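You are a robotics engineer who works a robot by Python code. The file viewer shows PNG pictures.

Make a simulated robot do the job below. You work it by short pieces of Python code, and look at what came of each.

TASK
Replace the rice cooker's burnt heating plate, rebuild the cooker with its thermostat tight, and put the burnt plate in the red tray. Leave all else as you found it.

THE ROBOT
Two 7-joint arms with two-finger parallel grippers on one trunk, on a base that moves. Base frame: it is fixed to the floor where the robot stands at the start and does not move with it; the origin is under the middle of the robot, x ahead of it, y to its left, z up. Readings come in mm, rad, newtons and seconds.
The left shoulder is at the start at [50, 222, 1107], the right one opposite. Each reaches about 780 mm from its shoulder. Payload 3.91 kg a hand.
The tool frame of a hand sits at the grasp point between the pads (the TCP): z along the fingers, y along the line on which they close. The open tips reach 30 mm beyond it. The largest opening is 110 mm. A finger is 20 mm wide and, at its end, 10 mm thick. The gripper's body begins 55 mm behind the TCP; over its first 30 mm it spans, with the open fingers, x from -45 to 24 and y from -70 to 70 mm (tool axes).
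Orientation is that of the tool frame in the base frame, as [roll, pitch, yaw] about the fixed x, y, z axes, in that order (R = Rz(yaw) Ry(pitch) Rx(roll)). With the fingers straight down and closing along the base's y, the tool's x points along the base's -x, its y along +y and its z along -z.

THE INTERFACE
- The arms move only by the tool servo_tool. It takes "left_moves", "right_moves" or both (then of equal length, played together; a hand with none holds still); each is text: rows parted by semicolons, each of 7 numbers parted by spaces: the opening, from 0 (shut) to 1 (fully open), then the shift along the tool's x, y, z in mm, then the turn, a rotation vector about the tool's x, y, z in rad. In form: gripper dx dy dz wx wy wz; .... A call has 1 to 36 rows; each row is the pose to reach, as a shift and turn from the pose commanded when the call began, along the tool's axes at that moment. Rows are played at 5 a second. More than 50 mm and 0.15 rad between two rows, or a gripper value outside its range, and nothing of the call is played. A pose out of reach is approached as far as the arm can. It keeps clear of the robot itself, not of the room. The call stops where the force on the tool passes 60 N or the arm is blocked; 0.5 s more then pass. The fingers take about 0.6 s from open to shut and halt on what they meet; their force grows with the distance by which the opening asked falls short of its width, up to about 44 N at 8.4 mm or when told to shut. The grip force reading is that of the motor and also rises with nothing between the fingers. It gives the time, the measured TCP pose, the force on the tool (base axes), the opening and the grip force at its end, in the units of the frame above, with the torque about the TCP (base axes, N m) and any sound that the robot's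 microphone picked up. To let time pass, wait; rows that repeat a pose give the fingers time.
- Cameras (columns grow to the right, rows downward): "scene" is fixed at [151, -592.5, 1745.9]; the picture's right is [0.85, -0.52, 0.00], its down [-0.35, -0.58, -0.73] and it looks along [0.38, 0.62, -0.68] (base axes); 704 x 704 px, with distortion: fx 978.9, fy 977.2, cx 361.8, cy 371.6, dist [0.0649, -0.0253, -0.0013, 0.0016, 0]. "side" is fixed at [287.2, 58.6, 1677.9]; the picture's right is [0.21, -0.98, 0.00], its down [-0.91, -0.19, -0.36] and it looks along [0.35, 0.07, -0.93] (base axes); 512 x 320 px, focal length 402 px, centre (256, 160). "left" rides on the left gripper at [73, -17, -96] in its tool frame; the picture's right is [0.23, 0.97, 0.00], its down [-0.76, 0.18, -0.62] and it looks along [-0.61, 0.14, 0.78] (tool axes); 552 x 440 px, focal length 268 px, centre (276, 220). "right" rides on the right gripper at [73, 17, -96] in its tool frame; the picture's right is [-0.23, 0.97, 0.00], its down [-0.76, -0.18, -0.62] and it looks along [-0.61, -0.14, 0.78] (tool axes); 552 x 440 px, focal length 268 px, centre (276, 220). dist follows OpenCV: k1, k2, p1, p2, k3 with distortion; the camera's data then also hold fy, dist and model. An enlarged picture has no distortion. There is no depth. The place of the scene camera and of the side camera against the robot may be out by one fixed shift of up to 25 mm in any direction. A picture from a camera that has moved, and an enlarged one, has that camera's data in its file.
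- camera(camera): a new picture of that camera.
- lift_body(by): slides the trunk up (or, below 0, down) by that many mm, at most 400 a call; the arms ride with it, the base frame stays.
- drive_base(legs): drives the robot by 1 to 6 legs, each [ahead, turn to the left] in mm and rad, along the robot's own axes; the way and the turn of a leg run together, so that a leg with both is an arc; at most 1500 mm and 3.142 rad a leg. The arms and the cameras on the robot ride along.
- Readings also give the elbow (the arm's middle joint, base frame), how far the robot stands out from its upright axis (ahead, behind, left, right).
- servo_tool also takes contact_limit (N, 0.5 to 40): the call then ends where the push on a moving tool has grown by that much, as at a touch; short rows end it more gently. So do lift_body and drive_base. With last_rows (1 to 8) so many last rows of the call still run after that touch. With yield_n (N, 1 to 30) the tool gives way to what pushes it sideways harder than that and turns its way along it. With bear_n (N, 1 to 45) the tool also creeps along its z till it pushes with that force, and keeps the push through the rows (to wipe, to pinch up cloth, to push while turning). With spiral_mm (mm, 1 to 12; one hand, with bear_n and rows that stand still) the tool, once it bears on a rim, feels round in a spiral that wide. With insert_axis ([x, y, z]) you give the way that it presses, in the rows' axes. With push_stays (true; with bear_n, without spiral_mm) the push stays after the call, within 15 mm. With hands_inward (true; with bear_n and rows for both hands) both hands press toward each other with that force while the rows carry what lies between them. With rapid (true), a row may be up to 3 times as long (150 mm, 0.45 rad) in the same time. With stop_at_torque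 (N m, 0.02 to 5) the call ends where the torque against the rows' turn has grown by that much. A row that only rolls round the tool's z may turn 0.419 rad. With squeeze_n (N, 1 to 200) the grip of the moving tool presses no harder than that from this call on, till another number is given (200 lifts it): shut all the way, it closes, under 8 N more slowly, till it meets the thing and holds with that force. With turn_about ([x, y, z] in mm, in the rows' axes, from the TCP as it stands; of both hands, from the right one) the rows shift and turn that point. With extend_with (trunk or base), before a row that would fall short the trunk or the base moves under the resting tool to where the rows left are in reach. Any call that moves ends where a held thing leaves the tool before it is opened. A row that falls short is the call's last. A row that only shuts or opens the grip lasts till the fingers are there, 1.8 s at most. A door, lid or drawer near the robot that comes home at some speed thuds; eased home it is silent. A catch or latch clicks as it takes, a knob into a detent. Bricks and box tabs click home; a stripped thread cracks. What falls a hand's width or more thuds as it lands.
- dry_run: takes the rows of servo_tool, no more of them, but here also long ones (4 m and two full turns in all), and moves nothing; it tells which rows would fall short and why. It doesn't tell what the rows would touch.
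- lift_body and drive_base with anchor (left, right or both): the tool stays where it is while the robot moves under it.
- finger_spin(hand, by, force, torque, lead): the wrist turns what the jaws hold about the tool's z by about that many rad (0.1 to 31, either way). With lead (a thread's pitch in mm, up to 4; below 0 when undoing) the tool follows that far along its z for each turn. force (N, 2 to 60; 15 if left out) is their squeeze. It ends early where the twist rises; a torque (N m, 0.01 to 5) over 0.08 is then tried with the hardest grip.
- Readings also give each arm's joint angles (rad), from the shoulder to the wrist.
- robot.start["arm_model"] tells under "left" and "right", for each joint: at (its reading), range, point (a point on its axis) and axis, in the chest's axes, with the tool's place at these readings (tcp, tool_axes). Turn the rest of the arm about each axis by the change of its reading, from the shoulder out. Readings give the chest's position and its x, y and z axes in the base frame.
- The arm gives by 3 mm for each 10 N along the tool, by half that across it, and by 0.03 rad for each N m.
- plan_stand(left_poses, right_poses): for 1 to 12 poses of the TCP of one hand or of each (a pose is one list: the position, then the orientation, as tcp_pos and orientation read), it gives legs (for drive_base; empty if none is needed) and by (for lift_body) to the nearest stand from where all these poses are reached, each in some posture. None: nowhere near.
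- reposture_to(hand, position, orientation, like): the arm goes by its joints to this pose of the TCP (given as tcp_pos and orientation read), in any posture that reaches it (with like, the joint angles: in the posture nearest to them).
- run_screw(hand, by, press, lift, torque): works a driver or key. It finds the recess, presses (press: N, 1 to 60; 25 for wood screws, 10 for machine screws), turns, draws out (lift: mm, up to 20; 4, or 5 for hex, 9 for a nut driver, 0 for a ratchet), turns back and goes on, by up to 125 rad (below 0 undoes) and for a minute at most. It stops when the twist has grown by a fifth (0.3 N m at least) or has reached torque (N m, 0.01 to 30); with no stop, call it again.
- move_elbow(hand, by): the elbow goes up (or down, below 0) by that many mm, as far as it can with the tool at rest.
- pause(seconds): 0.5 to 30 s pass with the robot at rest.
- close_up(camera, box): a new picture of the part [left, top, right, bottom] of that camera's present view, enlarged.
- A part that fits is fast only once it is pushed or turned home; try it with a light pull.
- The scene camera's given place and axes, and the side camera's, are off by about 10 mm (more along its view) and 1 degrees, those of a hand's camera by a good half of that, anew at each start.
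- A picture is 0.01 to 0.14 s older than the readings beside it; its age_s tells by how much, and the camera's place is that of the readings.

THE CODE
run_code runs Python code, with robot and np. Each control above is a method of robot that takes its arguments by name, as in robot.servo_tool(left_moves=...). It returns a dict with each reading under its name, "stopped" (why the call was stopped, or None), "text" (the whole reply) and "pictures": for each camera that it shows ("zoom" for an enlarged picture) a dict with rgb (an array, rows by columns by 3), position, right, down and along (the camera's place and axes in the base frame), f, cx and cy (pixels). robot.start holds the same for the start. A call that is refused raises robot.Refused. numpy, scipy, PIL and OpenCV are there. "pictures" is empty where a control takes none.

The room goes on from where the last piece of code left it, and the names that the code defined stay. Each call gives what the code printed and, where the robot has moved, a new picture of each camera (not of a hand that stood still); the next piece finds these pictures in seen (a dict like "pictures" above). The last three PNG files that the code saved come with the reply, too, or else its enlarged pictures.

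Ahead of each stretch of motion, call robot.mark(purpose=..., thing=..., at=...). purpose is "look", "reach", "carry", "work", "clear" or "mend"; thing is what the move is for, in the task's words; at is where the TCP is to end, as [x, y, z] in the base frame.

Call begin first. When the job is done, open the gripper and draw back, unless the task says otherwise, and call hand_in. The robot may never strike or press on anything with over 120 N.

Request:
begin()

```text
The code runs in /workdir/runs/start0.
clock: 0.0
left_tcp_pos: [496.7, 170.2, 1029.9]
left_orientation: [-3.14, 0.003, 3.141]
left_wrist_force: [0.3, 0.5, 0.3]
left_torque: [0.02, 0.0, 0.02]
left_width: 110.1
left_finger_force: 0.0
left_joint angles: [1.923, 0.597, -1.731, 1.461, -1.29, 1.642, -2.29]
left_elbow: [294.4, 371.1, 1193.2]
right_tcp_pos: [376.7, -144.0, 1007.7]
right_orientation: [3.141, 0.0, -3.141]
right_wrist_force: [0.3, 0.2, 0.1]
right_torque: [0.01, 0.0, -0.01]
right_width: 109.9
right_finger_force: 0.0
right_joint angles: [1.847, 0.756, -1.578, 2.011, -1.312, 1.649, -1.878]
right_elbow: [271.2, -413.3, 1171.6]
trunk travel left (down, up): [-349.0, 133.0]
robot x, y, heading: [-0.9, 2.8, -0.004]
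stands out: [544.0, 293.0, 440.0, 470.0]
chest position: [-0.6, -1.0, 1107.9]
chest axes: [[1.0, 0.0, 0.0], [0.0, 1.0, 0.0], [0.0, 0.0, 1.0]]
at 0 s; pictures: scene, right, left, side
```

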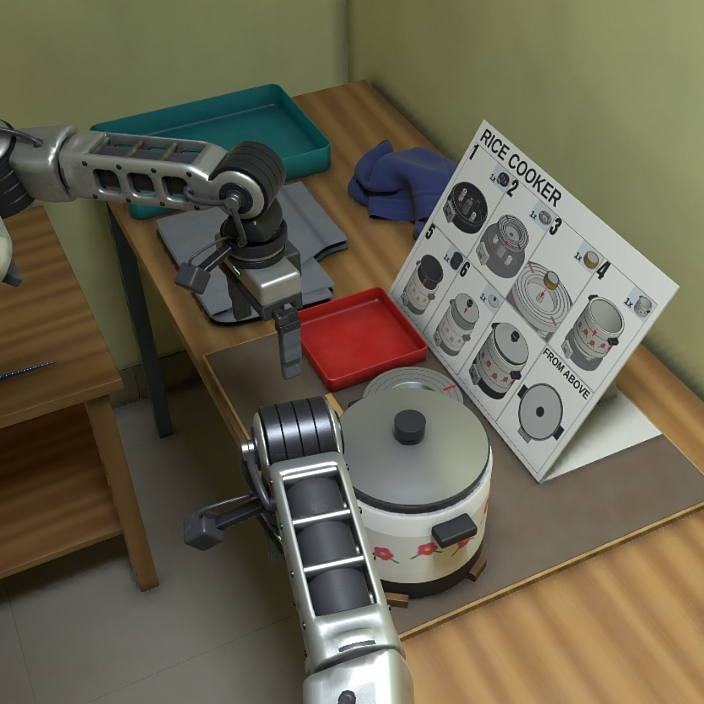

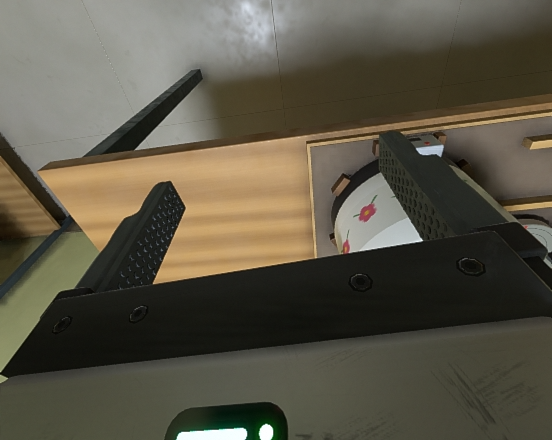

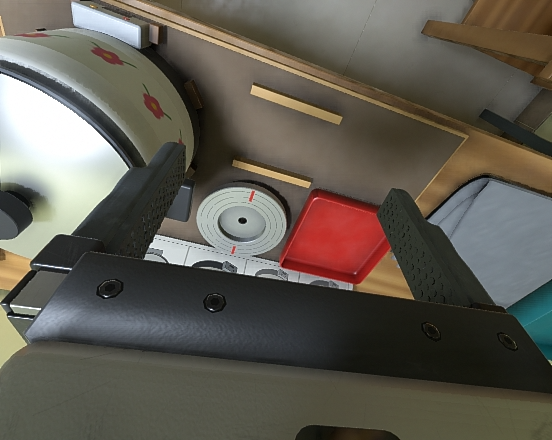

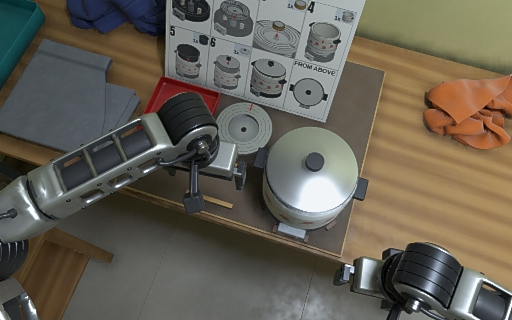

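```python
from PIL import Image
import json
def save(p,name):
    Image.fromarray(p['rgb']).save(name)
r=robot.close_up(camera="scene", box=[380,110,690,490])
save(r['pictures']['zoom'],'card.png')
print(r['text'])
print({k:v for k,v in r['pictures']['zoom'].items() if k!='rgb'}, r['pictures']['zoom']['rgb'].shape)
r=robot.close_up(camera="side", box=[150,0,380,135])
save(r['pictures']['zoom'],'card2.png')
r=robot.close_up(camera="side", box=[190,80,390,270])
save(r['pictures']['zoom'],'cook.png')
print(robot.start.keys())
print(robot.start['arm_model'])
```

```text
1.86 times; it has an f, cx and cy of its own
{'position': array([ 151. , -592.5, 1745.9]), 'right': array([ 0.8542, -0.5199,  0.    ]), 'down': array([-0.3547, -0.5828, -0.7311]), 'along': array([ 0.3801,  0.6246, -0.6822]), 'f': 1817.7, 'cx': 33.1, 'cy': 483.7, 'age_s': 0.027} (704, 704, 3)
dict_keys(['stopped', 'text', 'clock', 'left_tcp_pos', 'left_orientation', 'left_wrist_force', 'left_torque', 'left_width', 'left_finger_force', 'left_joint angles', 'left_elbow', 'right_tcp_pos', 'right_orientation', 'right_wrist_force', 'right_torque', 'right_width', 'right_finger_force', 'right_joint angles', 'right_elbow', 'trunk travel left (down, up)', 'robot x, y, heading', 'stands out', 'chest position', 'chest axes', 'pictures', 'arm_model'])
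{'left': {'at': [1.92265, 0.5962, -1.73084, 1.46067, -1.28997, 1.64183, -2.29005], 'range': [[-1.15192, 2.96706], [-0.40143, 2.56563], [-2.56563, 2.56563], [0.03491, 2.51327], [-2.86234, 2.86234], [-2.00713, 2.00713], [-3.00197, 3.00197]], 'point': [[50.0, 157.8, 0.0], [50.0, 222.2, 0.0], [119.3, 272.4, 25.5], [292.7, 373.0, 85.7], [367.4, 316.8, 98.0], [496.1, 169.9, 112.2], [496.3, 169.9, 57.2]], 'axis': [[0.0, -1.0, 0.0], [-0.3447, 0.0, 0.9387], [-0.7768, -0.5615, -0.2852], [0.2563, 0.1319, -0.9576], [-0.6572, 0.7502, -0.0726], [0.7521, 0.6591, 0.0026], [-0.0029, -0.0005, 1.0]], 'slides': [False, False, False, False, False, False, False], 'tcp': [496.7, 170.0, -77.8], 'tool_axes': [[-1.0, -0.0003, -0.0029], [-0.0003, 1.0, 0.0005], [0.0029, 0.0005, -1.0]]}, 'right': {'at': [1.84586, 0.75573, -1.57795, 2.0101, -1.31161, 1.64934, -1.87745], 'range': [[-1.15192, 2.96706], [-0.40143, 2.56563], [-2.56563, 2.56563], [0.03491, 2.51327], [-2.86234, 2.86234], [-2.00713, 2.00713], [-3.00197, 3.00197]], 'point': [[50.0, -157.8, 0.0], [50.0, -222.2, 0.0], [112.5, -283.5, 17.6], [271.7, -411.8, 62.4], [317.7, -330.4, 74.7], [376.7, -144.3, 90.1], [376.7, -144.3, 35.1]], 'axis': [[0.0, -1.0, 0.0], [0.2716, 0.0, -0.9624], [0.7004, -0.6858, 0.1977], [-0.2669, 0.0052, 0.9637], [0.3013, 0.9503, 0.0784], [-0.9533, 0.3022, 0.0002], [-0.0002, 0.0, -1.0]], 'slides': [False, False, False, False, False, False, False], 'tcp': [376.7, -144.3, -99.9], 'tool_axes': [[-1.0, 0.0004, 0.0002], [0.0004, 1.0, 0.0], [-0.0002, 0.0, -1.0]]}}
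at 0 s; pictures: card.png, card2.png, cook.png
```

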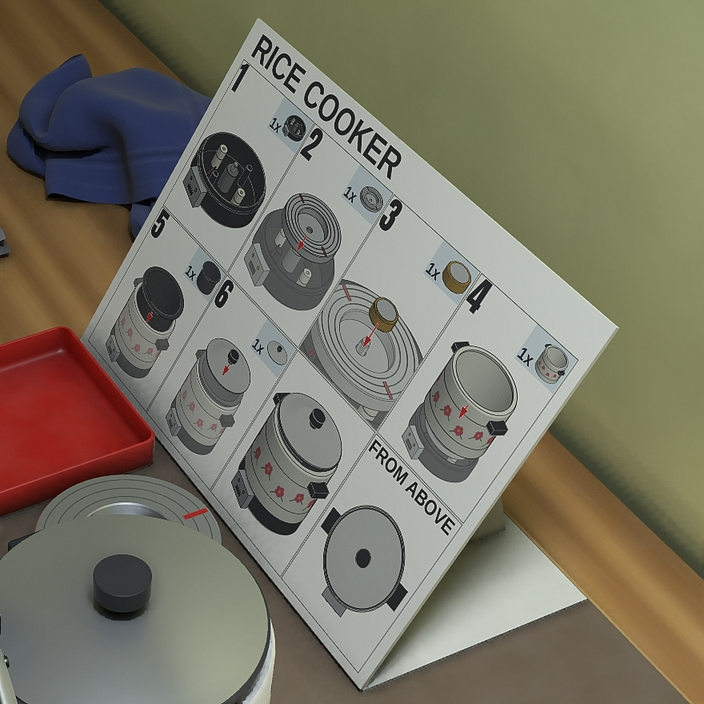

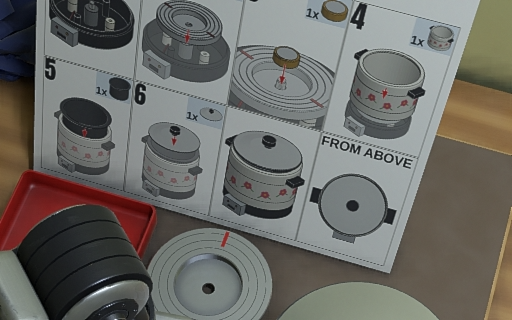

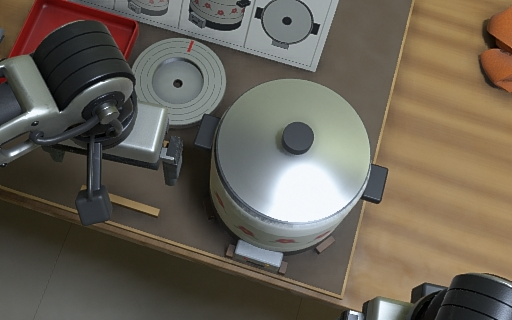

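```python
r=robot.close_up(camera="scene", box=[430,160,545,290])
save(r['pictures']['zoom'],'a.png')
r=robot.close_up(camera="scene", box=[500,230,660,390])
save(r['pictures']['zoom'],'b.png')
r=robot.close_up(camera="scene", box=[390,230,550,410])
save(r['pictures']['zoom'],'c.png')
```

```text
at 0 s; pictures: a.png, b.png, c.png
```

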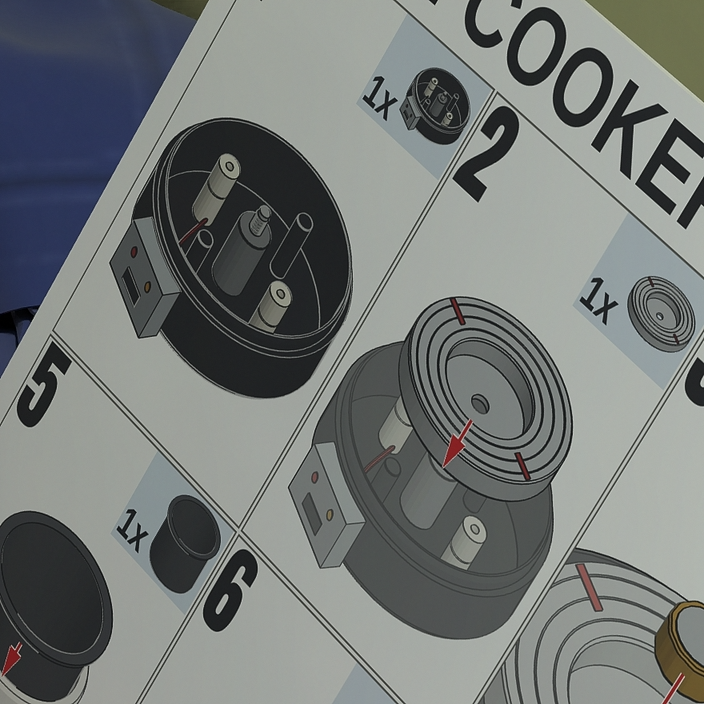

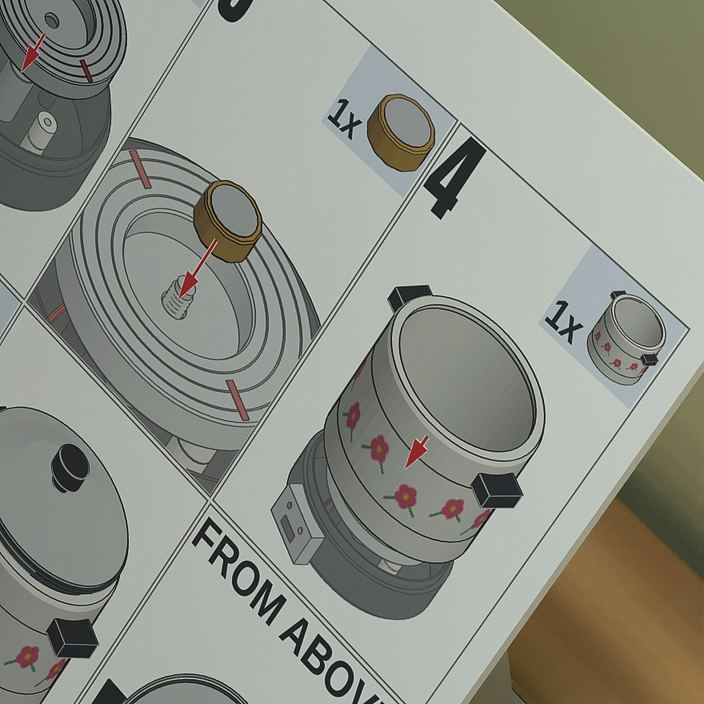

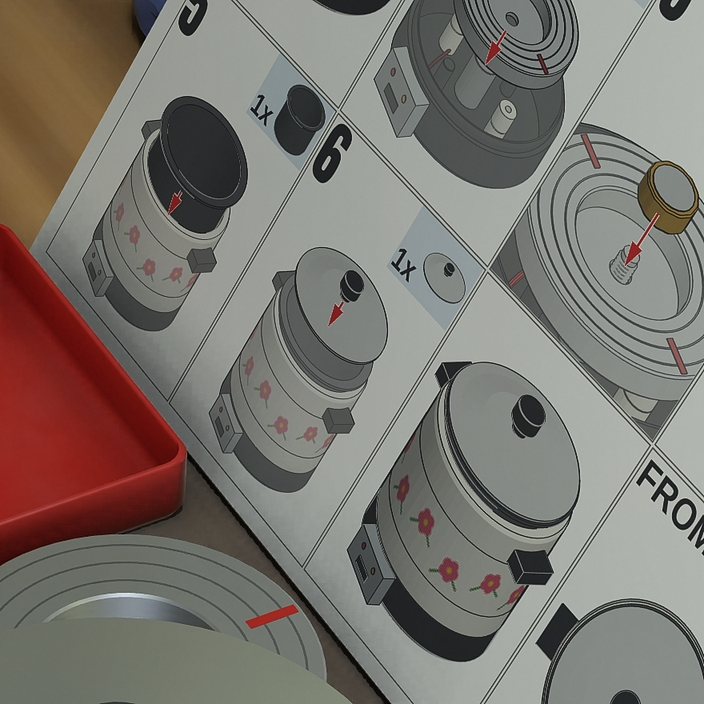

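```python
P0=robot.start['pictures']
for k,p in P0.items():
    print(k,{a:b for a,b in p.items() if a!='rgb'})
r=robot.close_up(camera="left", box=[170,130,400,300]); zl0=r['pictures']['zoom']
save(zl0,'a.png')
r=robot.close_up(camera="left", box=[0,0,260,260]); zl1=r['pictures']['zoom']
save(zl1,'b.png')
r=robot.close_up(camera="scene", box=[280,340,560,640]); zs0=r['pictures']['zoom']
save(zs0,'c.png')
```

```text
scene {'position': array([ 151. , -592.5, 1745.9]), 'right': array([ 0.8542, -0.5199,  0.    ]), 'down': array([-0.3547, -0.5828, -0.7311]), 'along': array([ 0.3801,  0.6246, -0.6822]), 'f': 978.9, 'cx': 361.8, 'cy': 371.6, 'fy': 977.2, 'dist': array([ 0.0649, -0.0253, -0.0013,  0.0016,  0.    ]), 'model': 'radial', 'age_s': 0.027}
right {'position': array([ 304.3, -128.2, 1103.2]), 'right': array([ 2.279e-01,  9.737e-01, -6.000e-04]), 'down': array([ 0.7618, -0.1779,  0.6229]), 'along': array([ 0.6065, -0.1423, -0.7823]), 'f': 268.2, 'cx': 276.0, 'cy': 220.0, 'age_s': 0.034}
left {'position': array([ 424.6,  152.7, 1126.1]), 'right': array([-2.273e-01,  9.738e-01,  2.000e-04]), 'down': array([0.7592, 0.1771, 0.6262]), 'along': array([ 0.6098,  0.1425, -0.7796]), 'f': 268.2, 'cx': 276.0, 'cy': 220.0, 'age_s': 0.049}
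side {'position': array([ 287.2,   58.6, 1677.9]), 'right': array([ 0.2061, -0.9785,  0.    ]), 'down': array([-0.9133, -0.1924, -0.3589]), 'along': array([ 0.3512,  0.074 , -0.9334]), 'f': 402.3, 'cx': 256.0, 'cy': 160.0, 'age_s': 0.023}
at 0 s; pictures: a.png, b.png, c.png
```

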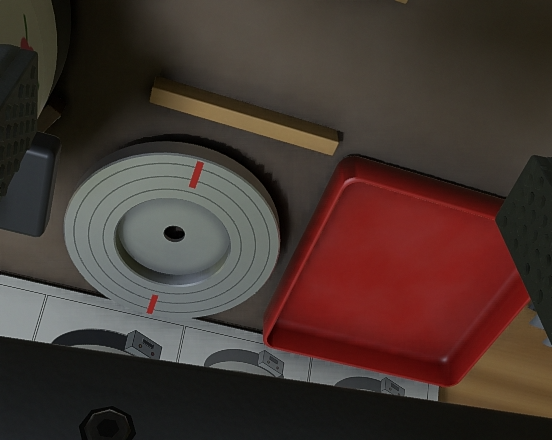

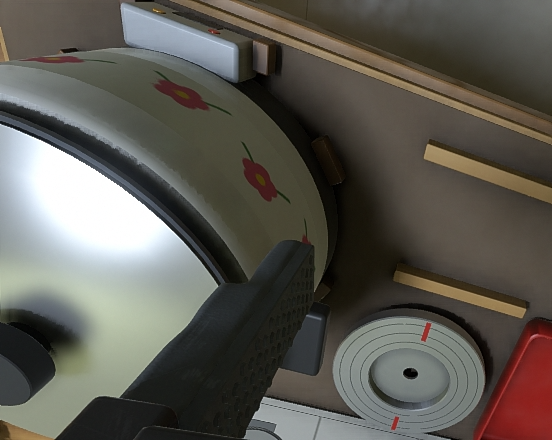

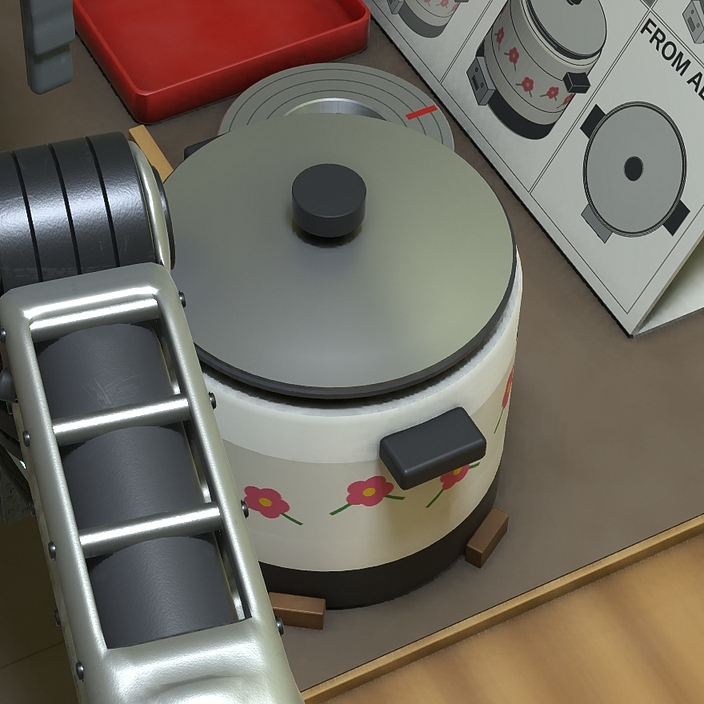

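```python
import cv2
from scipy.spatial.transform import Rotation as Rot
from scipy.optimize import least_squares
np.set_printoptions(precision=3,suppress=True)
def ray(p,u,v):
    if 'dist' in p:
        K=np.array([[p['f'],0,p['cx']],[0,p['fy'],p['cy']],[0,0,1]])
        x,y=cv2.undistortPoints(np.array([[[u,v]]],float),K,np.array(p['dist'])).ravel()
    else:
        x,y=(u-p['cx'])/p['f'],(v-p['cy'])/p['f']
    d=x*np.array(p['right'])+y*np.array(p['down'])+np.array(p['along'])
    return np.array(p['position'],float),d/np.linalg.norm(d)
def proj(p,X):
    X=np.atleast_2d(np.array(X,float))-p['position']
    x=X@p['right']/(X@p['along']); y=X@p['down']/(X@p['along'])
    if 'dist' in p:
        k1,k2,p1,p2,k3=p['dist']; r2=x*x+y*y; s=1+k1*r2+k2*r2*r2
        x,y=x*s+2*p1*x*y+p2*(r2+2*x*x), y*s+p1*(r2+2*y*y)+2*p2*x*y
        return np.c_[p['f']*x+p['cx'],p['fy']*y+p['cy']].squeeze()
    return np.c_[p['f']*x+p['cx'],p['f']*y+p['cy']].squeeze()
def tri(*obs):
    A=np.zeros((3,3));b=np.zeros(3);R=[]
    for p,u,v in obs:
        o,d=ray(p,u,v);M=np.eye(3)-np.outer(d,d);A+=M;b+=M@o;R.append((o,M))
    X=np.linalg.solve(A,b)
    return X,np.array([np.linalg.norm(M@(X-o)) for o,M in R])
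def onz(p,u,v,z):
    o,d=ray(p,u,v);return o+d*(z-o[2])/d[2]
zd0=robot.close_up(camera="side", box=[190,80,390,270])['pictures']['zoom']
zd1=robot.close_up(camera="side", box=[150,0,380,135])['pictures']['zoom']
S,D,L,R_=P0['scene'],P0['side'],P0['left'],P0['right']
print('knob top',tri((zs0,329,189),(zd0,298,137)))
print('plate hole',tri((zl0,174,233),(zd1,208,288)))
print('red far',tri((zl0,152,304),(zd1,225,239),(zs0,421,112)))
print('board corner near-right', tri((zd0,342,297),(R_,307,142)))
print('board corner near-left', tri((S,204,356),(L,468,137)))
print('board corner far right', onz(D,385,70,800))
print('rail near right end', tri((zd0,158,212),(zl1,427,150)))
print('tray far right corner', tri((zd1,155,207),(zl0,266,345),(S,426,346)))
print('tray far left corner', tri((zd1,27,173),(zl0,452,385),(S,380,288)))
print('tray near right corner', tri((zl0,347,157),(S,331,381)))
print('handle right top', tri((zs0,432,435),(zd0,377,183)))
```

```text
knob top (array([570.702,   6.104, 990.327]), array([4.88, 4.88]))
plate hole (array([676.174, 165.967, 822.789]), array([5.368, 5.368]))
red far (array([742.355, 160.951, 822.648]), array([6.225, 5.918, 6.48 ]))
board corner near-right (array([ 455.085, -113.506,  736.329]), array([8.319, 8.319]))
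board corner near-left (array([491.878, 396.937, 822.173]), array([1.289, 1.289]))
board corner far right [ 926.868 -143.836  800.   ]
rail near right end (array([475.315, 146.574, 904.547]), array([1.846, 1.846]))
tray far right corner (array([763.473, 244.964, 824.091]), array([4.533, 6.389, 5.75 ]))
tray far left corner (array([783.675, 398.768, 815.257]), array([5.461, 6.134, 6.637]))
tray near right corner (array([604.953, 245.905, 830.528]), array([9.542, 9.542]))
handle right top (array([558.905, -96.718, 929.874]), array([5.976, 5.976]))
at 0 s; pictures: 011_zoom.png, 012_zoom.png
```

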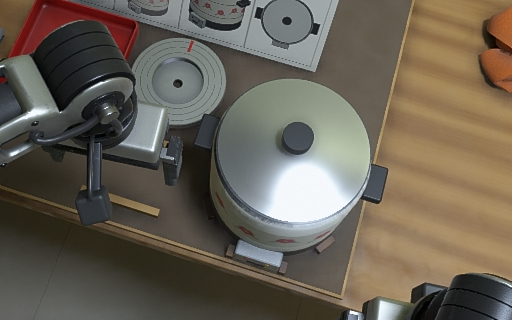

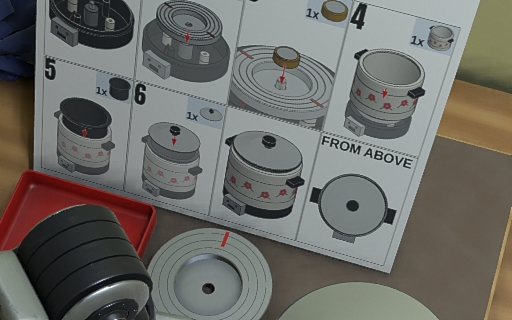

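```python
def Z(cam,box,name=None):
    p=robot.close_up(camera=cam, box=[int(b) for b in box])['pictures']['zoom']
    p['cam']=cam
    if name: save(p,name)
    return p
z1=Z('scene',[190,270,330,410],'a.png')
z2=Z('side',[310,220,400,300],'b.png')
z3=Z('right',[290,100,470,260],'c.png')
```

```text
at 0 s; pictures: a.png, b.png, c.png
```

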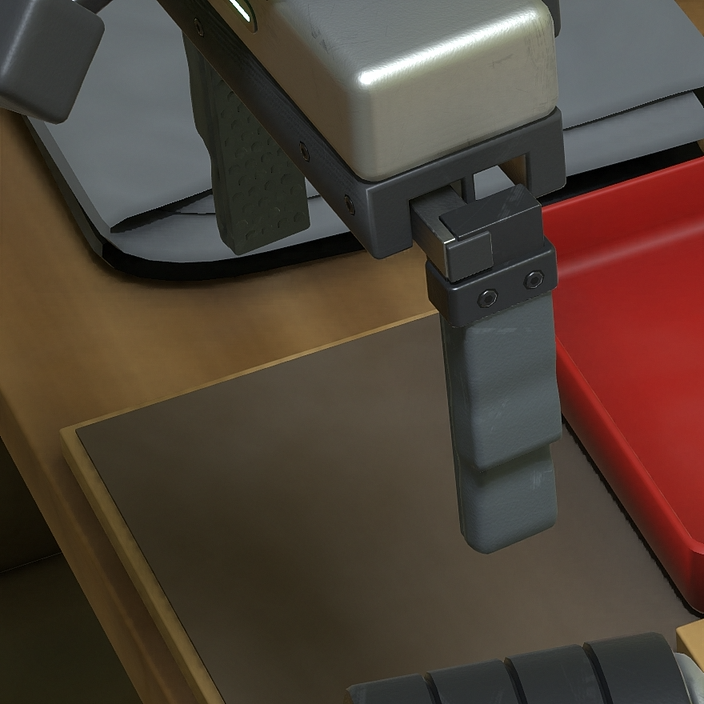

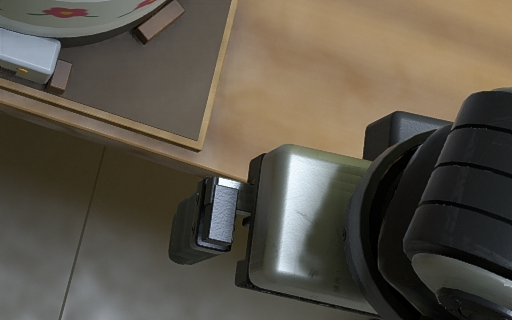

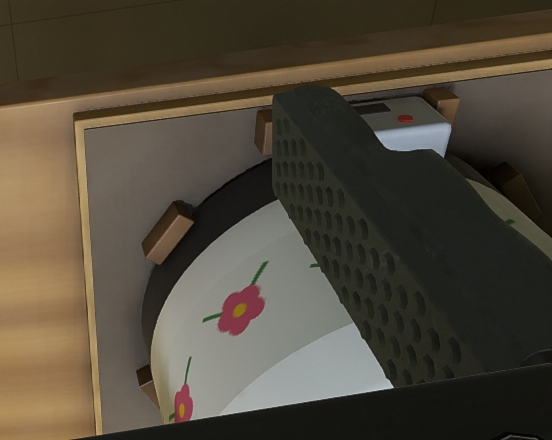

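```python
z4=Z('left',[340,90,490,240],'a.png')
z5=Z('left',[0,0,200,160],'b.png')
z6=Z('left',[150,70,350,290],'c.png')
```

```text
at 0 s; pictures: a.png, b.png, c.png
```

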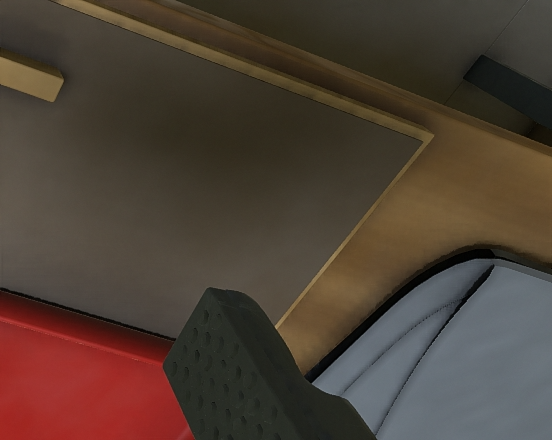

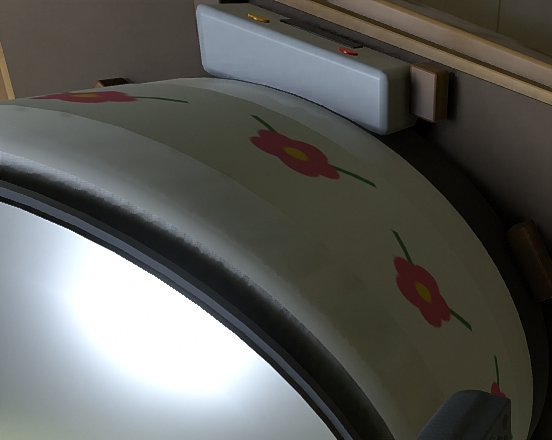

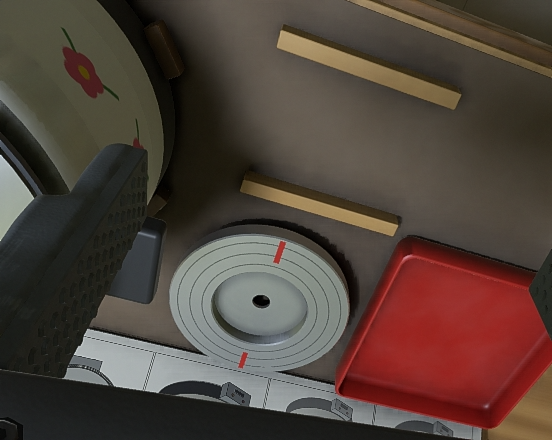

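```python
z7=Z('side',[230,40,400,146],'a.png')
z8=Z('side',[200,170,360,270],'b.png')
z9=Z('scene',[420,330,590,500],'c.png')
```

```text
at 0 s; pictures: a.png, b.png, c.png
```

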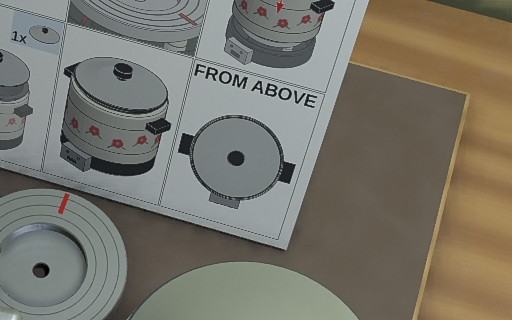

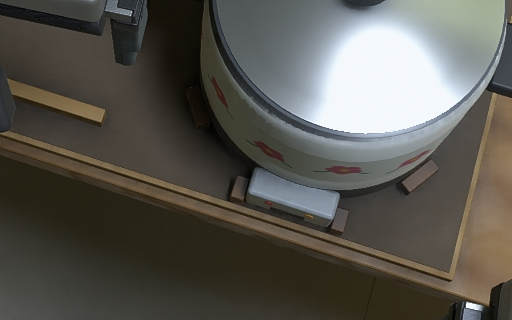

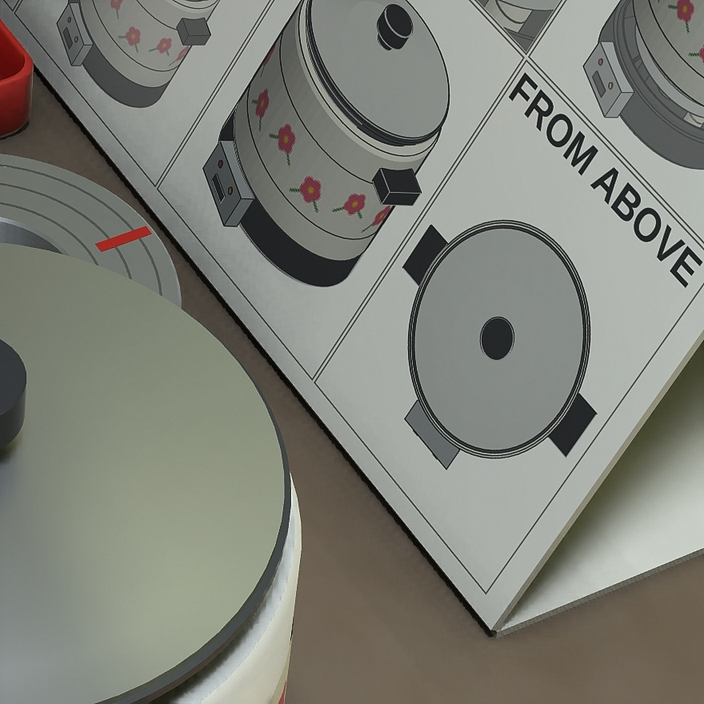

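```python
for p,c in [(zs0,'scene'),(zd0,'side'),(zd1,'side'),(zl0,'left'),(zl1,'left'),(S,'scene'),(D,'side'),(L,'left'),(R_,'right')]: p['cam']=c
def Rm(o): return Rot.from_euler('xyz',o).as_matrix()
st=robot.start
def toolpt(r,h,v): return np.array(r[h+'_tcp_pos'])+Rm(r[h+'_orientation'])@np.array(v,float)
CAMS=['scene','side','left','right']
OBS=[];KN={}
def ob(name,*o,s=1.0):
    for p,u,v in o: OBS.append((name,{k:p[k] for k in p if k!='rgb'},u,v,s))
ob('matNL',(z1,76,430),(z4,424,141))
ob('matNR',(z2,197,140),(z3,85,129),(z8,448,273))
ob('cardknob',(z9,497,338),(z7,236,158))
ob('cardBR',(z9,486,593),(z7,285,239))
ob('cardB3',(z9,315,381),(z7,159,205))
ob('cardB2',(z9,160,188),(z7,48,175),(z6,155,352))
ob('cardM3',(z9,527,60),(z7,194,58))
ob('redfar',(z9,123,239),(z7,64,204),(z6,243,360),(zl0,152,304))
ob('hole',(z7,41,270),(z6,261,301))
ob('rail1R',(z8,101,123),(z6,283,28))
ob('redlamp',(z8,268,203),(z5,348,51),(z3,405,118))
ob('yellamp',(z8,308,217),(z5,258,17))
ob('knob',(zs0,329,189),(zd0,298,137))
ob('flowerA',(zs0,266,502),(z3,240,310),(z8,414,160))
ob('flowerC',(z5,296,153),(z8,268,150))
ob('flowerB',(z5,88,97),(z8,343,170),s=2)
ob('f1',(z1,236,256),(z4,207,287),s=1.5);KN['f1']=toolpt(st,'left',(10,55,30))
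ob('f2',(z1,311,230),(z4,162,367),s=1.5);KN['f2']=toolpt(st,'left',(-10,55,30))
ob('f3',(z1,520,543),s=1.5);KN['f3']=toolpt(st,'left',(0,-65,30))
ob('f4',(z8,126,65),s=2);KN['f4']=toolpt(st,'left',(10,-60,30))
ob('f5',(z6,148,148),s=2);KN['f5']=toolpt(st,'left',(10,-55,30))
ob('g1',(z3,274,92),s=2);KN['g1']=toolpt(st,'right',(10,55,30))
ob('g2',(z3,272,191),s=2);KN['g2']=toolpt(st,'right',(-10,55,30))
CORR={c:np.zeros(6) for c in CAMS}
def C(p,corr=None):
    c=(corr or CORR)[p['cam']]
    A=np.c_[p['right'],p['down'],p['along']]
    q=dict(p);q['position']=np.array(p['position'])+A@c[:3]
    B=A@Rot.from_rotvec(c[3:]).as_matrix()
    q['right'],q['down'],q['along']=B.T
    return q
F0={'scene':978.9,'side':402.3,'left':268.2,'right':268.2}
SAMEZ=[('matNL','matNR')]
def solve(verbose=True):
    global CORR,PTS
    names=sorted({o[0] for o in OBS})
    X0=[KN[n] if n in KN else tri(*[(C(o[1]),o[2],o[3]) for o in OBS if o[0]==n])[0] for n in names]
    x0=np.r_[np.concatenate([CORR[c] for c in CAMS]),np.ravel(X0)]
    def res(x,show=False):
        co={c:x[6*i:6*i+6] for i,c in enumerate(CAMS)};X=dict(zip(names,x[24:].reshape(-1,3)));r=[]
        for n,p,u,v,s in OBS:
            e=(proj(C(p,co),X[n])-[u,v]);sg=s*max(1.0,0.3*p['f']/F0[p['cam']])
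            if show and np.linalg.norm(e)/sg>1.8: print(n,p['cam'],e)
            r+=list(e/sg)
        for n in KN:
            if n in X: r+=list((X[n]-KN[n])/0.7)
        for a,b in SAMEZ: r.append((X[a][2]-X[b][2])/0.3)
        for c in CAMS:
            t,a=(10,0.015) if c in('scene','side') else (4,0.008)
            r+=list(co[c][:3]/t)+list(co[c][3:]/a)
        return np.array(r)
    sol=least_squares(res,x0,loss='soft_l1',f_scale=2,x_scale=np.r_[np.tile([1,1,1,.001,.001,.001],4),np.ones(len(x0)-24)])
    CORR={c:sol.x[6*i:6*i+6] for i,c in enumerate(CAMS)};PTS=dict(zip(names,sol.x[24:].reshape(-1,3)))
    sd=np.sqrt(np.diag(np.linalg.inv(sol.jac.T@sol.jac)))
    res(sol.x,True);print('cost',sol.cost)
    for i,c in enumerate(CAMS): print(c,CORR[c],sd[6*i:6*i+6])
    if verbose:
        for i,n in enumerate(names):
            if n not in KN: print(n,PTS[n].round(1),sd[24+3*i:27+3*i].round(1))
solve()
```

```text
cardBR side [-0.522  2.374]
cardB2 side [ 6.109 -0.031]
cardB2 left [97.945 29.349]
cost 272.6596193746469
scene [12.382 -2.666 -7.696 -0.012 -0.004  0.017] [5.969 5.05  5.373 0.005 0.005 0.005]
side [14.102 -5.148  6.288 -0.004  0.009 -0.006] [5.354 4.628 3.517 0.006 0.007 0.005]
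left [-4.986 -2.693 -0.251 -0.009 -0.011  0.003] [1.066 1.006 1.183 0.006 0.006 0.004]
right [ 2.75   2.961  1.481 -0.007  0.001  0.003] [1.357 1.272 2.645 0.007 0.006 0.006]
cardB2 [770.2 157.6 817.7] [3.6 3.9 5.1]
cardB3 [769.7  70.7 803. ] [2.8 2.2 3.3]
cardBR [754.5 -32.9 811. ] [2.8 2.  3.3]
cardM3 [835.8  64.9 913.9] [2.8 2.2 3.1]
cardknob [794.5  18.5 854.5] [2.7 2.1 3.1]
flowerA [501.3 -70.5 874.6] [1.6 1.1 2.1]
flowerB [482.9 -26.4 885.3] [1.5 1.8 3.2]
flowerC [487.1  21.  875. ] [1.3 1.2 2.8]
hole [692.1 151.6 804.6] [3.2 1.8 4.5]
knob [573.  -12.  991.9] [1.6 1.5 2.3]
matNL [503.6 409.5 793.2] [2.1 5.2 4.7]
matNR [ 450.5 -115.7  793.2] [2.2 1.5 4.7]
rail1R [501.1 136.2 793.3] [2.4 1.3 8.6]
redfar [747.  145.7 816.9] [2.3 1.9 2.6]
redlamp [467.   12.4 813.7] [1.4 1.2 2.6]
yellamp [464.  -15.4 814. ] [1.5 1.4 3.4]
at 0 s; pictures: none, as the robot has not moved
```

```python
OBS[:]=[o for o in OBS if not(o[0]=='cardB2' and o[1]['cam']=='left')]
ob('cardB3',(z6,155,352)); ob('cardB2',(z6,270,377))
solve()
def circ(c,r,z=None,n=120):
    t=np.linspace(0,2*np.pi,n);z=c[2] if z is None else z
    return np.c_[c[0]+r*np.cos(t),c[1]+r*np.sin(t),np.full(n,z)]
def overlay(p,curves,name,scale=1):
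    im=cv2.resize(p['rgb'],None,fx=scale,fy=scale,interpolation=cv2.INTER_CUBIC).copy()
    cols=[(255,0,0),(0,255,0),(0,160,255),(255,255,0),(255,0,255),(0,255,255)]
    for i,c in enumerate(curves):
        for u,v in np.atleast_2d(proj(C(p),c))*scale:
            if abs(u)<5000 and abs(v)<5000: cv2.circle(im,(int(round(u)),int(round(v))),1,cols[i%6],-1)
    Image.fromarray(im).save(name)
def fitcirc(obs,x0,fixz=None,fixr=None):
    rays=[ray(C(p),u,v) for p,pts in obs for u,v in pts]
    def f(x):
        z=x[2] if fixz is None else fixz; r=x[3] if fixr is None else fixr
        return [np.linalg.norm((o+d*(z-o[2])/d[2])[:2]-x[:2])-r for o,d in rays]+[1e-3*(x[2]-z),1e-3*(x[3]-r)]
    s=least_squares(f,np.array(x0,float));return s.x.round(1),np.round(s.fun[:-2],1)
print('knob',fitcirc([(zs0,[(292,190),(329,163),(366,187),(331,213)]),(zd0,[(282,137),(298,122),(313,137),(298,152)])],[573,-12,990,15]))
print('lid',fitcirc([(zs0,[(329,113),(514,240),(335,387),(200,342),(215,140),(460,345),(450,150)]),(zd0,[(217,150),(295,79),(370,150),(293,221)]),(z5,[(0,202),(150,263),(250,338),(338,438)])],[573,-12,960,80]))
print('plate',fitcirc([(zs0,[(330,63),(250,88),(430,100)]),(z7,[(45,189),(127,265),(100,209)]),(zl0,[(65,228),(170,152),(279,235),(170,321),(90,176),(250,180)])],[692,150,818,60]))
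print('well',fitcirc([(z7,[(43,223),(87,266),(41,307)]),(zl0,[(116,236),(172,198),(231,240),(172,284)])],[692,150,818,30]))
```

```text
cardBR side [-0.536  2.496]
cardB2 side [-2.677 -2.923]
cardB2 left [-2.598  1.039]
cost 25.570883974956505
scene [12.048 -4.212 -7.825 -0.014 -0.003  0.016] [5.947 5.043 5.373 0.005 0.005 0.005]
side [19.141 -3.094  3.935 -0.001  0.002 -0.009] [5.341 4.552 3.464 0.006 0.007 0.005]
left [-4.872 -2.716  0.099 -0.009 -0.012  0.004] [1.06  0.996 1.184 0.006 0.006 0.004]
right [ 2.373  3.199  0.706 -0.007  0.002  0.003] [1.353 1.271 2.611 0.007 0.006 0.006]
cardB2 [780.3 170.  802.2] [2.8 2.5 3.2]
cardB3 [771.6  72.5 800.4] [2.6 2.  2.9]
cardBR [756.7 -31.2 808.2] [2.8 2.  3.2]
cardM3 [838.2  67.  911.5] [2.8 2.2 3. ]
cardknob [796.8  20.5 851.8] [2.7 2.1 3. ]
flowerA [501.7 -70.4 874.4] [1.6 1.1 2.1]
flowerB [482.9 -26.5 884.7] [1.5 1.8 3.2]
flowerC [487.1  21.2 874.7] [1.3 1.2 2.8]
hole [691.2 152.5 806. ] [3.2 1.8 4.3]
knob [573.1 -12.1 992.3] [1.6 1.5 2.3]
matNL [504.4 411.3 790.9] [2.1 5.2 4.7]
matNR [ 451.5 -115.7  790.9] [2.2 1.5 4.7]
rail1R [499.5 136.6 799.3] [2.2 1.3 7.9]
redfar [747.6 146.3 816.2] [2.3 1.9 2.6]
redlamp [467.   12.7 813.6] [1.4 1.2 2.6]
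yellamp [463.9 -15.1 814. ] [1.5 1.4 3.3]
knob (array([572.8, -11.4, 992.8,  16.6]), array([-0.4, -0.8,  0.8, -1.2,  0.3,  0.1, -0.1,  1.3]))
lid (array([574.1, -10.9, 955. ,  85.7]), array([-0.3,  1. , -0.2, -1.8, -0.2, -1.3, -0.6,  0.1, -0.2,  1.6, -0.2,
       -0.1,  1.9,  1.1, -0.8]))
plate (array([691.5, 152.5, 815.9,  67.6]), array([-0.8, -1.1, -1.1, -0.5, -0.6, -0.2, -0.7,  0.4, -0.6,  3.6,  0. ,
        1.5]))
well (array([692.4, 153.1, 814.2,  36.2]), array([ 0.2, -0. ,  0.3,  0.2, -0.5,  0.2, -0.4]))
at 0 s; pictures: none, as the robot has not moved
```

```python
def ortho(p,z,xr,yr,s=1.0,grid=50):
    xs=np.arange(xr[1],xr[0],-1/s);ys=np.arange(yr[1],yr[0],-1/s)
    X,Y=np.meshgrid(xs,ys,indexing='ij')
    uv=proj(C(p),np.c_[X.ravel(),Y.ravel(),np.full(X.size,z)]).reshape(*X.shape,2).astype(np.float32)
    im=cv2.remap(p['rgb'],uv[...,0],uv[...,1],cv2.INTER_CUBIC)
    if grid:
        o=im.copy()
        for x in range(int(np.ceil(xr[0]/grid)*grid),int(xr[1]),grid):
            v=int(round((xr[1]-x)*s));cv2.line(o,(0,v),(im.shape[1],v),(0,255,255),1);cv2.putText(im,str(x),(2,v-2),0,0.35,(255,255,0),1)
        for y in range(int(np.ceil(yr[0]/grid)*grid),int(yr[1]),grid):
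            u=int(round((yr[1]-y)*s));cv2.line(o,(u,0),(u,im.shape[0]),(0,255,255),1);cv2.putText(im,str(y),(u+2,10),0,0.35,(255,255,0),1)
        im=cv2.addWeighted(im,0.8,o,0.2,0)
    return im
Image.fromarray(ortho(D,781,(350,1100),(-600,600),0.9)).save('a.png')
Image.fromarray(ortho(S,781,(350,1100),(-600,600),0.9)).save('b.png')
z10=Z('scene',[385,440,505,560],'c.png')
print(onz(C(R_),39,171,781),onz(C(R_),98,250,781))
```

```text
[ 405.789 -476.635  781.   ] [ 556.072 -494.761  781.   ]
at 0 s; pictures: a.png, b.png, c.png
```

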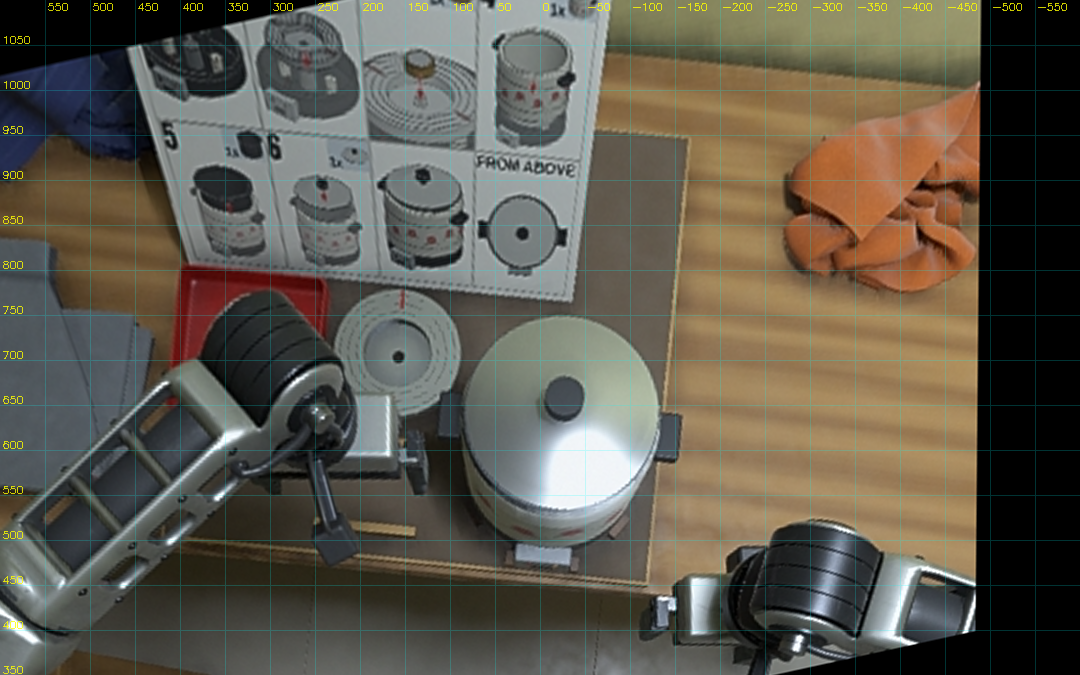

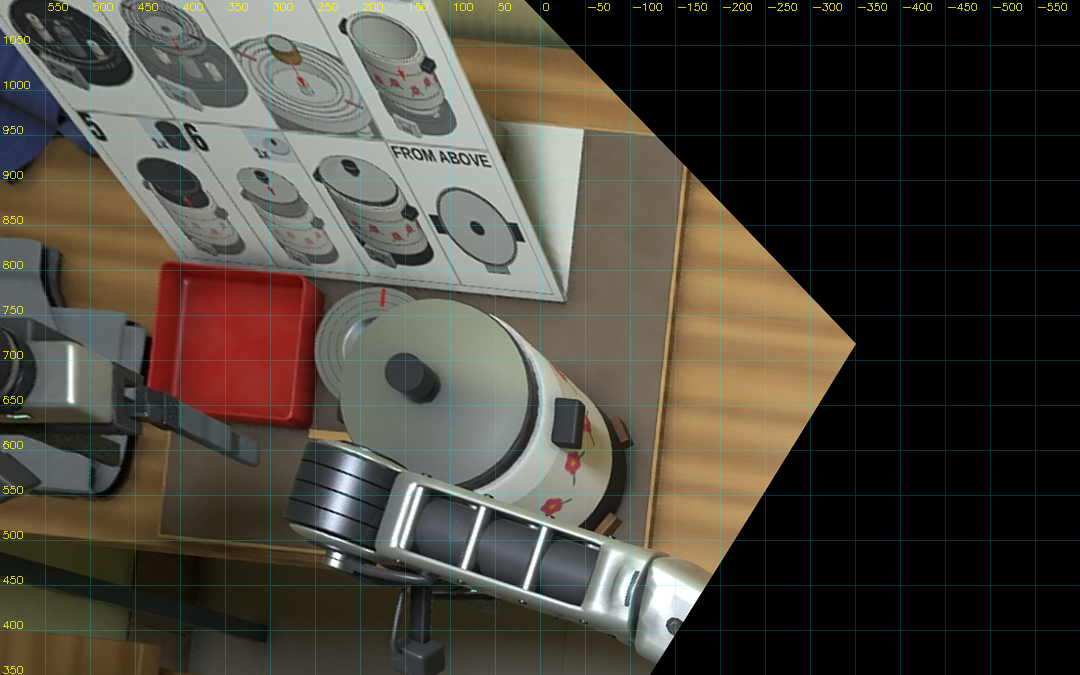

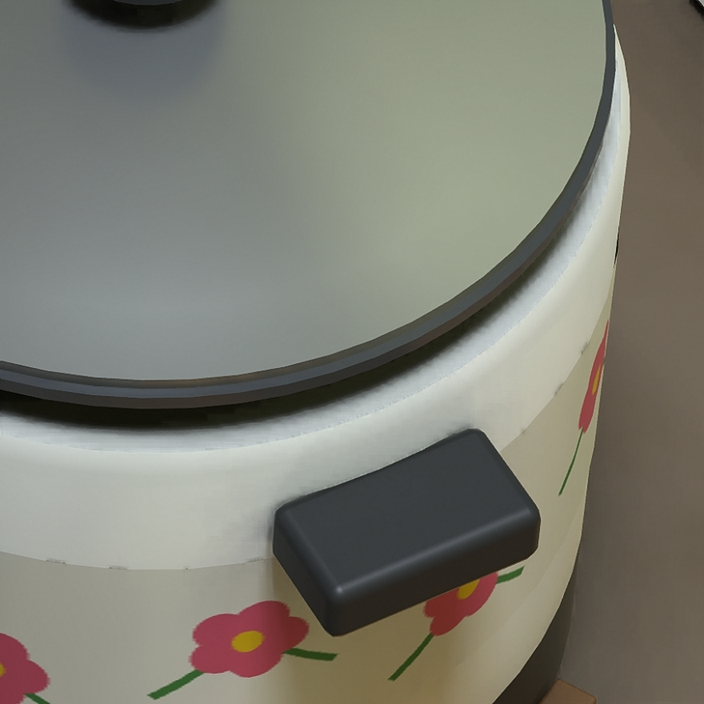

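```python
TH=-0.1
U=np.array([np.cos(TH),np.sin(TH),0]);V=np.array([-np.sin(TH),np.cos(TH),0]);ZZ=np.array([0,0,1.])
C0=np.array([573.3,-11.3,0])
def uv(X): X=np.array(X)-C0;return np.array([X@U,X@V,X[2]]).round(1)
def W(u,v,z): return C0+u*U+v*V+z*ZZ
for n,a in [('r1',(283,28)),('r1',(277,46)),('r1',(461,94)),('r1',(455,110)),('r2',(244,177)),('r2',(240,191)),('r2',(399,223)),('r2',(394,235))]: print(n,uv(onz(C(z6),*a,801)))
for a in [(331,381),(426,346),(380,288)]: print('tray',uv(onz(C(S),*a,815)))
print('tray',uv(tri((C(zd1),155,207),(C(zl0),266,345),(C(S),426,346))[0]),uv(tri((C(zd1),27,173),(C(zl0),452,385),(C(S),380,288))[0]),uv(tri((C(zl0),347,157),(C(S),331,381))[0]))
print('mat',uv(PTS['matNL']),uv(PTS['matNR']))
print('table',uv(onz(C(R_),39,171,781)),uv(onz(C(R_),98,250,781)))
for a in [(423,115),(430,132),(470,148),(500,145),(425,95)]: print('rag',uv(onz(C(D),*a,785)))
print('trousers',uv(onz(C(z4),310,375,785)),uv(onz(C(z4),440,260,785)))
for a in [(283,507),(478,430),(538,518),(338,594)]: print('handle',uv(onz(C(z10),*a,928)))
for a in [(373,165),(388,169),(381,203),(362,198),(204,114),(195,145)]: print('handle',uv(onz(C(zd0),*a,928)))
cs=[circ(C0,85,956),circ(C0,93,940),circ(C0,93,828),circ(C0,16.5,992.5),circ(C0,16.5,978),circ(C0,93,791)]
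overlay(zs0,cs,'a.png');overlay(zd0,cs,'b.png',2);overlay(zl1,cs,'c.png',1.5)
```

```text
r1 [-88.6 139.8 801. ]
r1 [-78.6 139.  801. ]
r1 [-87.4 249.2 801. ]
r1 [-77.7 250.2 801. ]
r2 [  5.8 139.  801. ]
r2 [ 16.6 138.7 801. ]
r2 [  5.7 249.2 801. ]
r2 [ 15.9 249.7 801. ]
tray [ 20.4 260.  815. ]
tray [171.  263.5 815. ]
tray [172.  410.3 815. ]
tray [169.4 259.9 819.2] [170.7 411.2 814.9] [ 14.2 255.5 815.2]
mat [-110.8  413.6  790.9] [-110.7 -116.1  790.9]
table [-120.2 -479.7  781. ] [  31.1 -482.8  781. ]
rag [ 287.  -231.2  785. ]
rag [ 246.1 -255.3  785. ]
rag [ 233.9 -353.7  785. ]
rag [ 264.5 -421.7  785. ]
rag [ 345.1 -226.4  785. ]
trousers [ 17.8 457.4 785. ] [-63.3 470.6 785. ]
handle [-20.5 -92.8 928. ]
handle [ 19.3 -93.6 928. ]
handle [  18.8 -115.3  928. ]
handle [ -21.1 -113.8  928. ]
handle [ 19. -95. 928.]
handle [  19.7 -112.7  928. ]
handle [ -22.7 -113.9  928. ]
handle [-23.7 -91.9 928. ]
handle [ 18.9 111.4 928. ]
handle [-22.  109.4 928. ]
at 0 s; pictures: a.png, b.png, c.png
```

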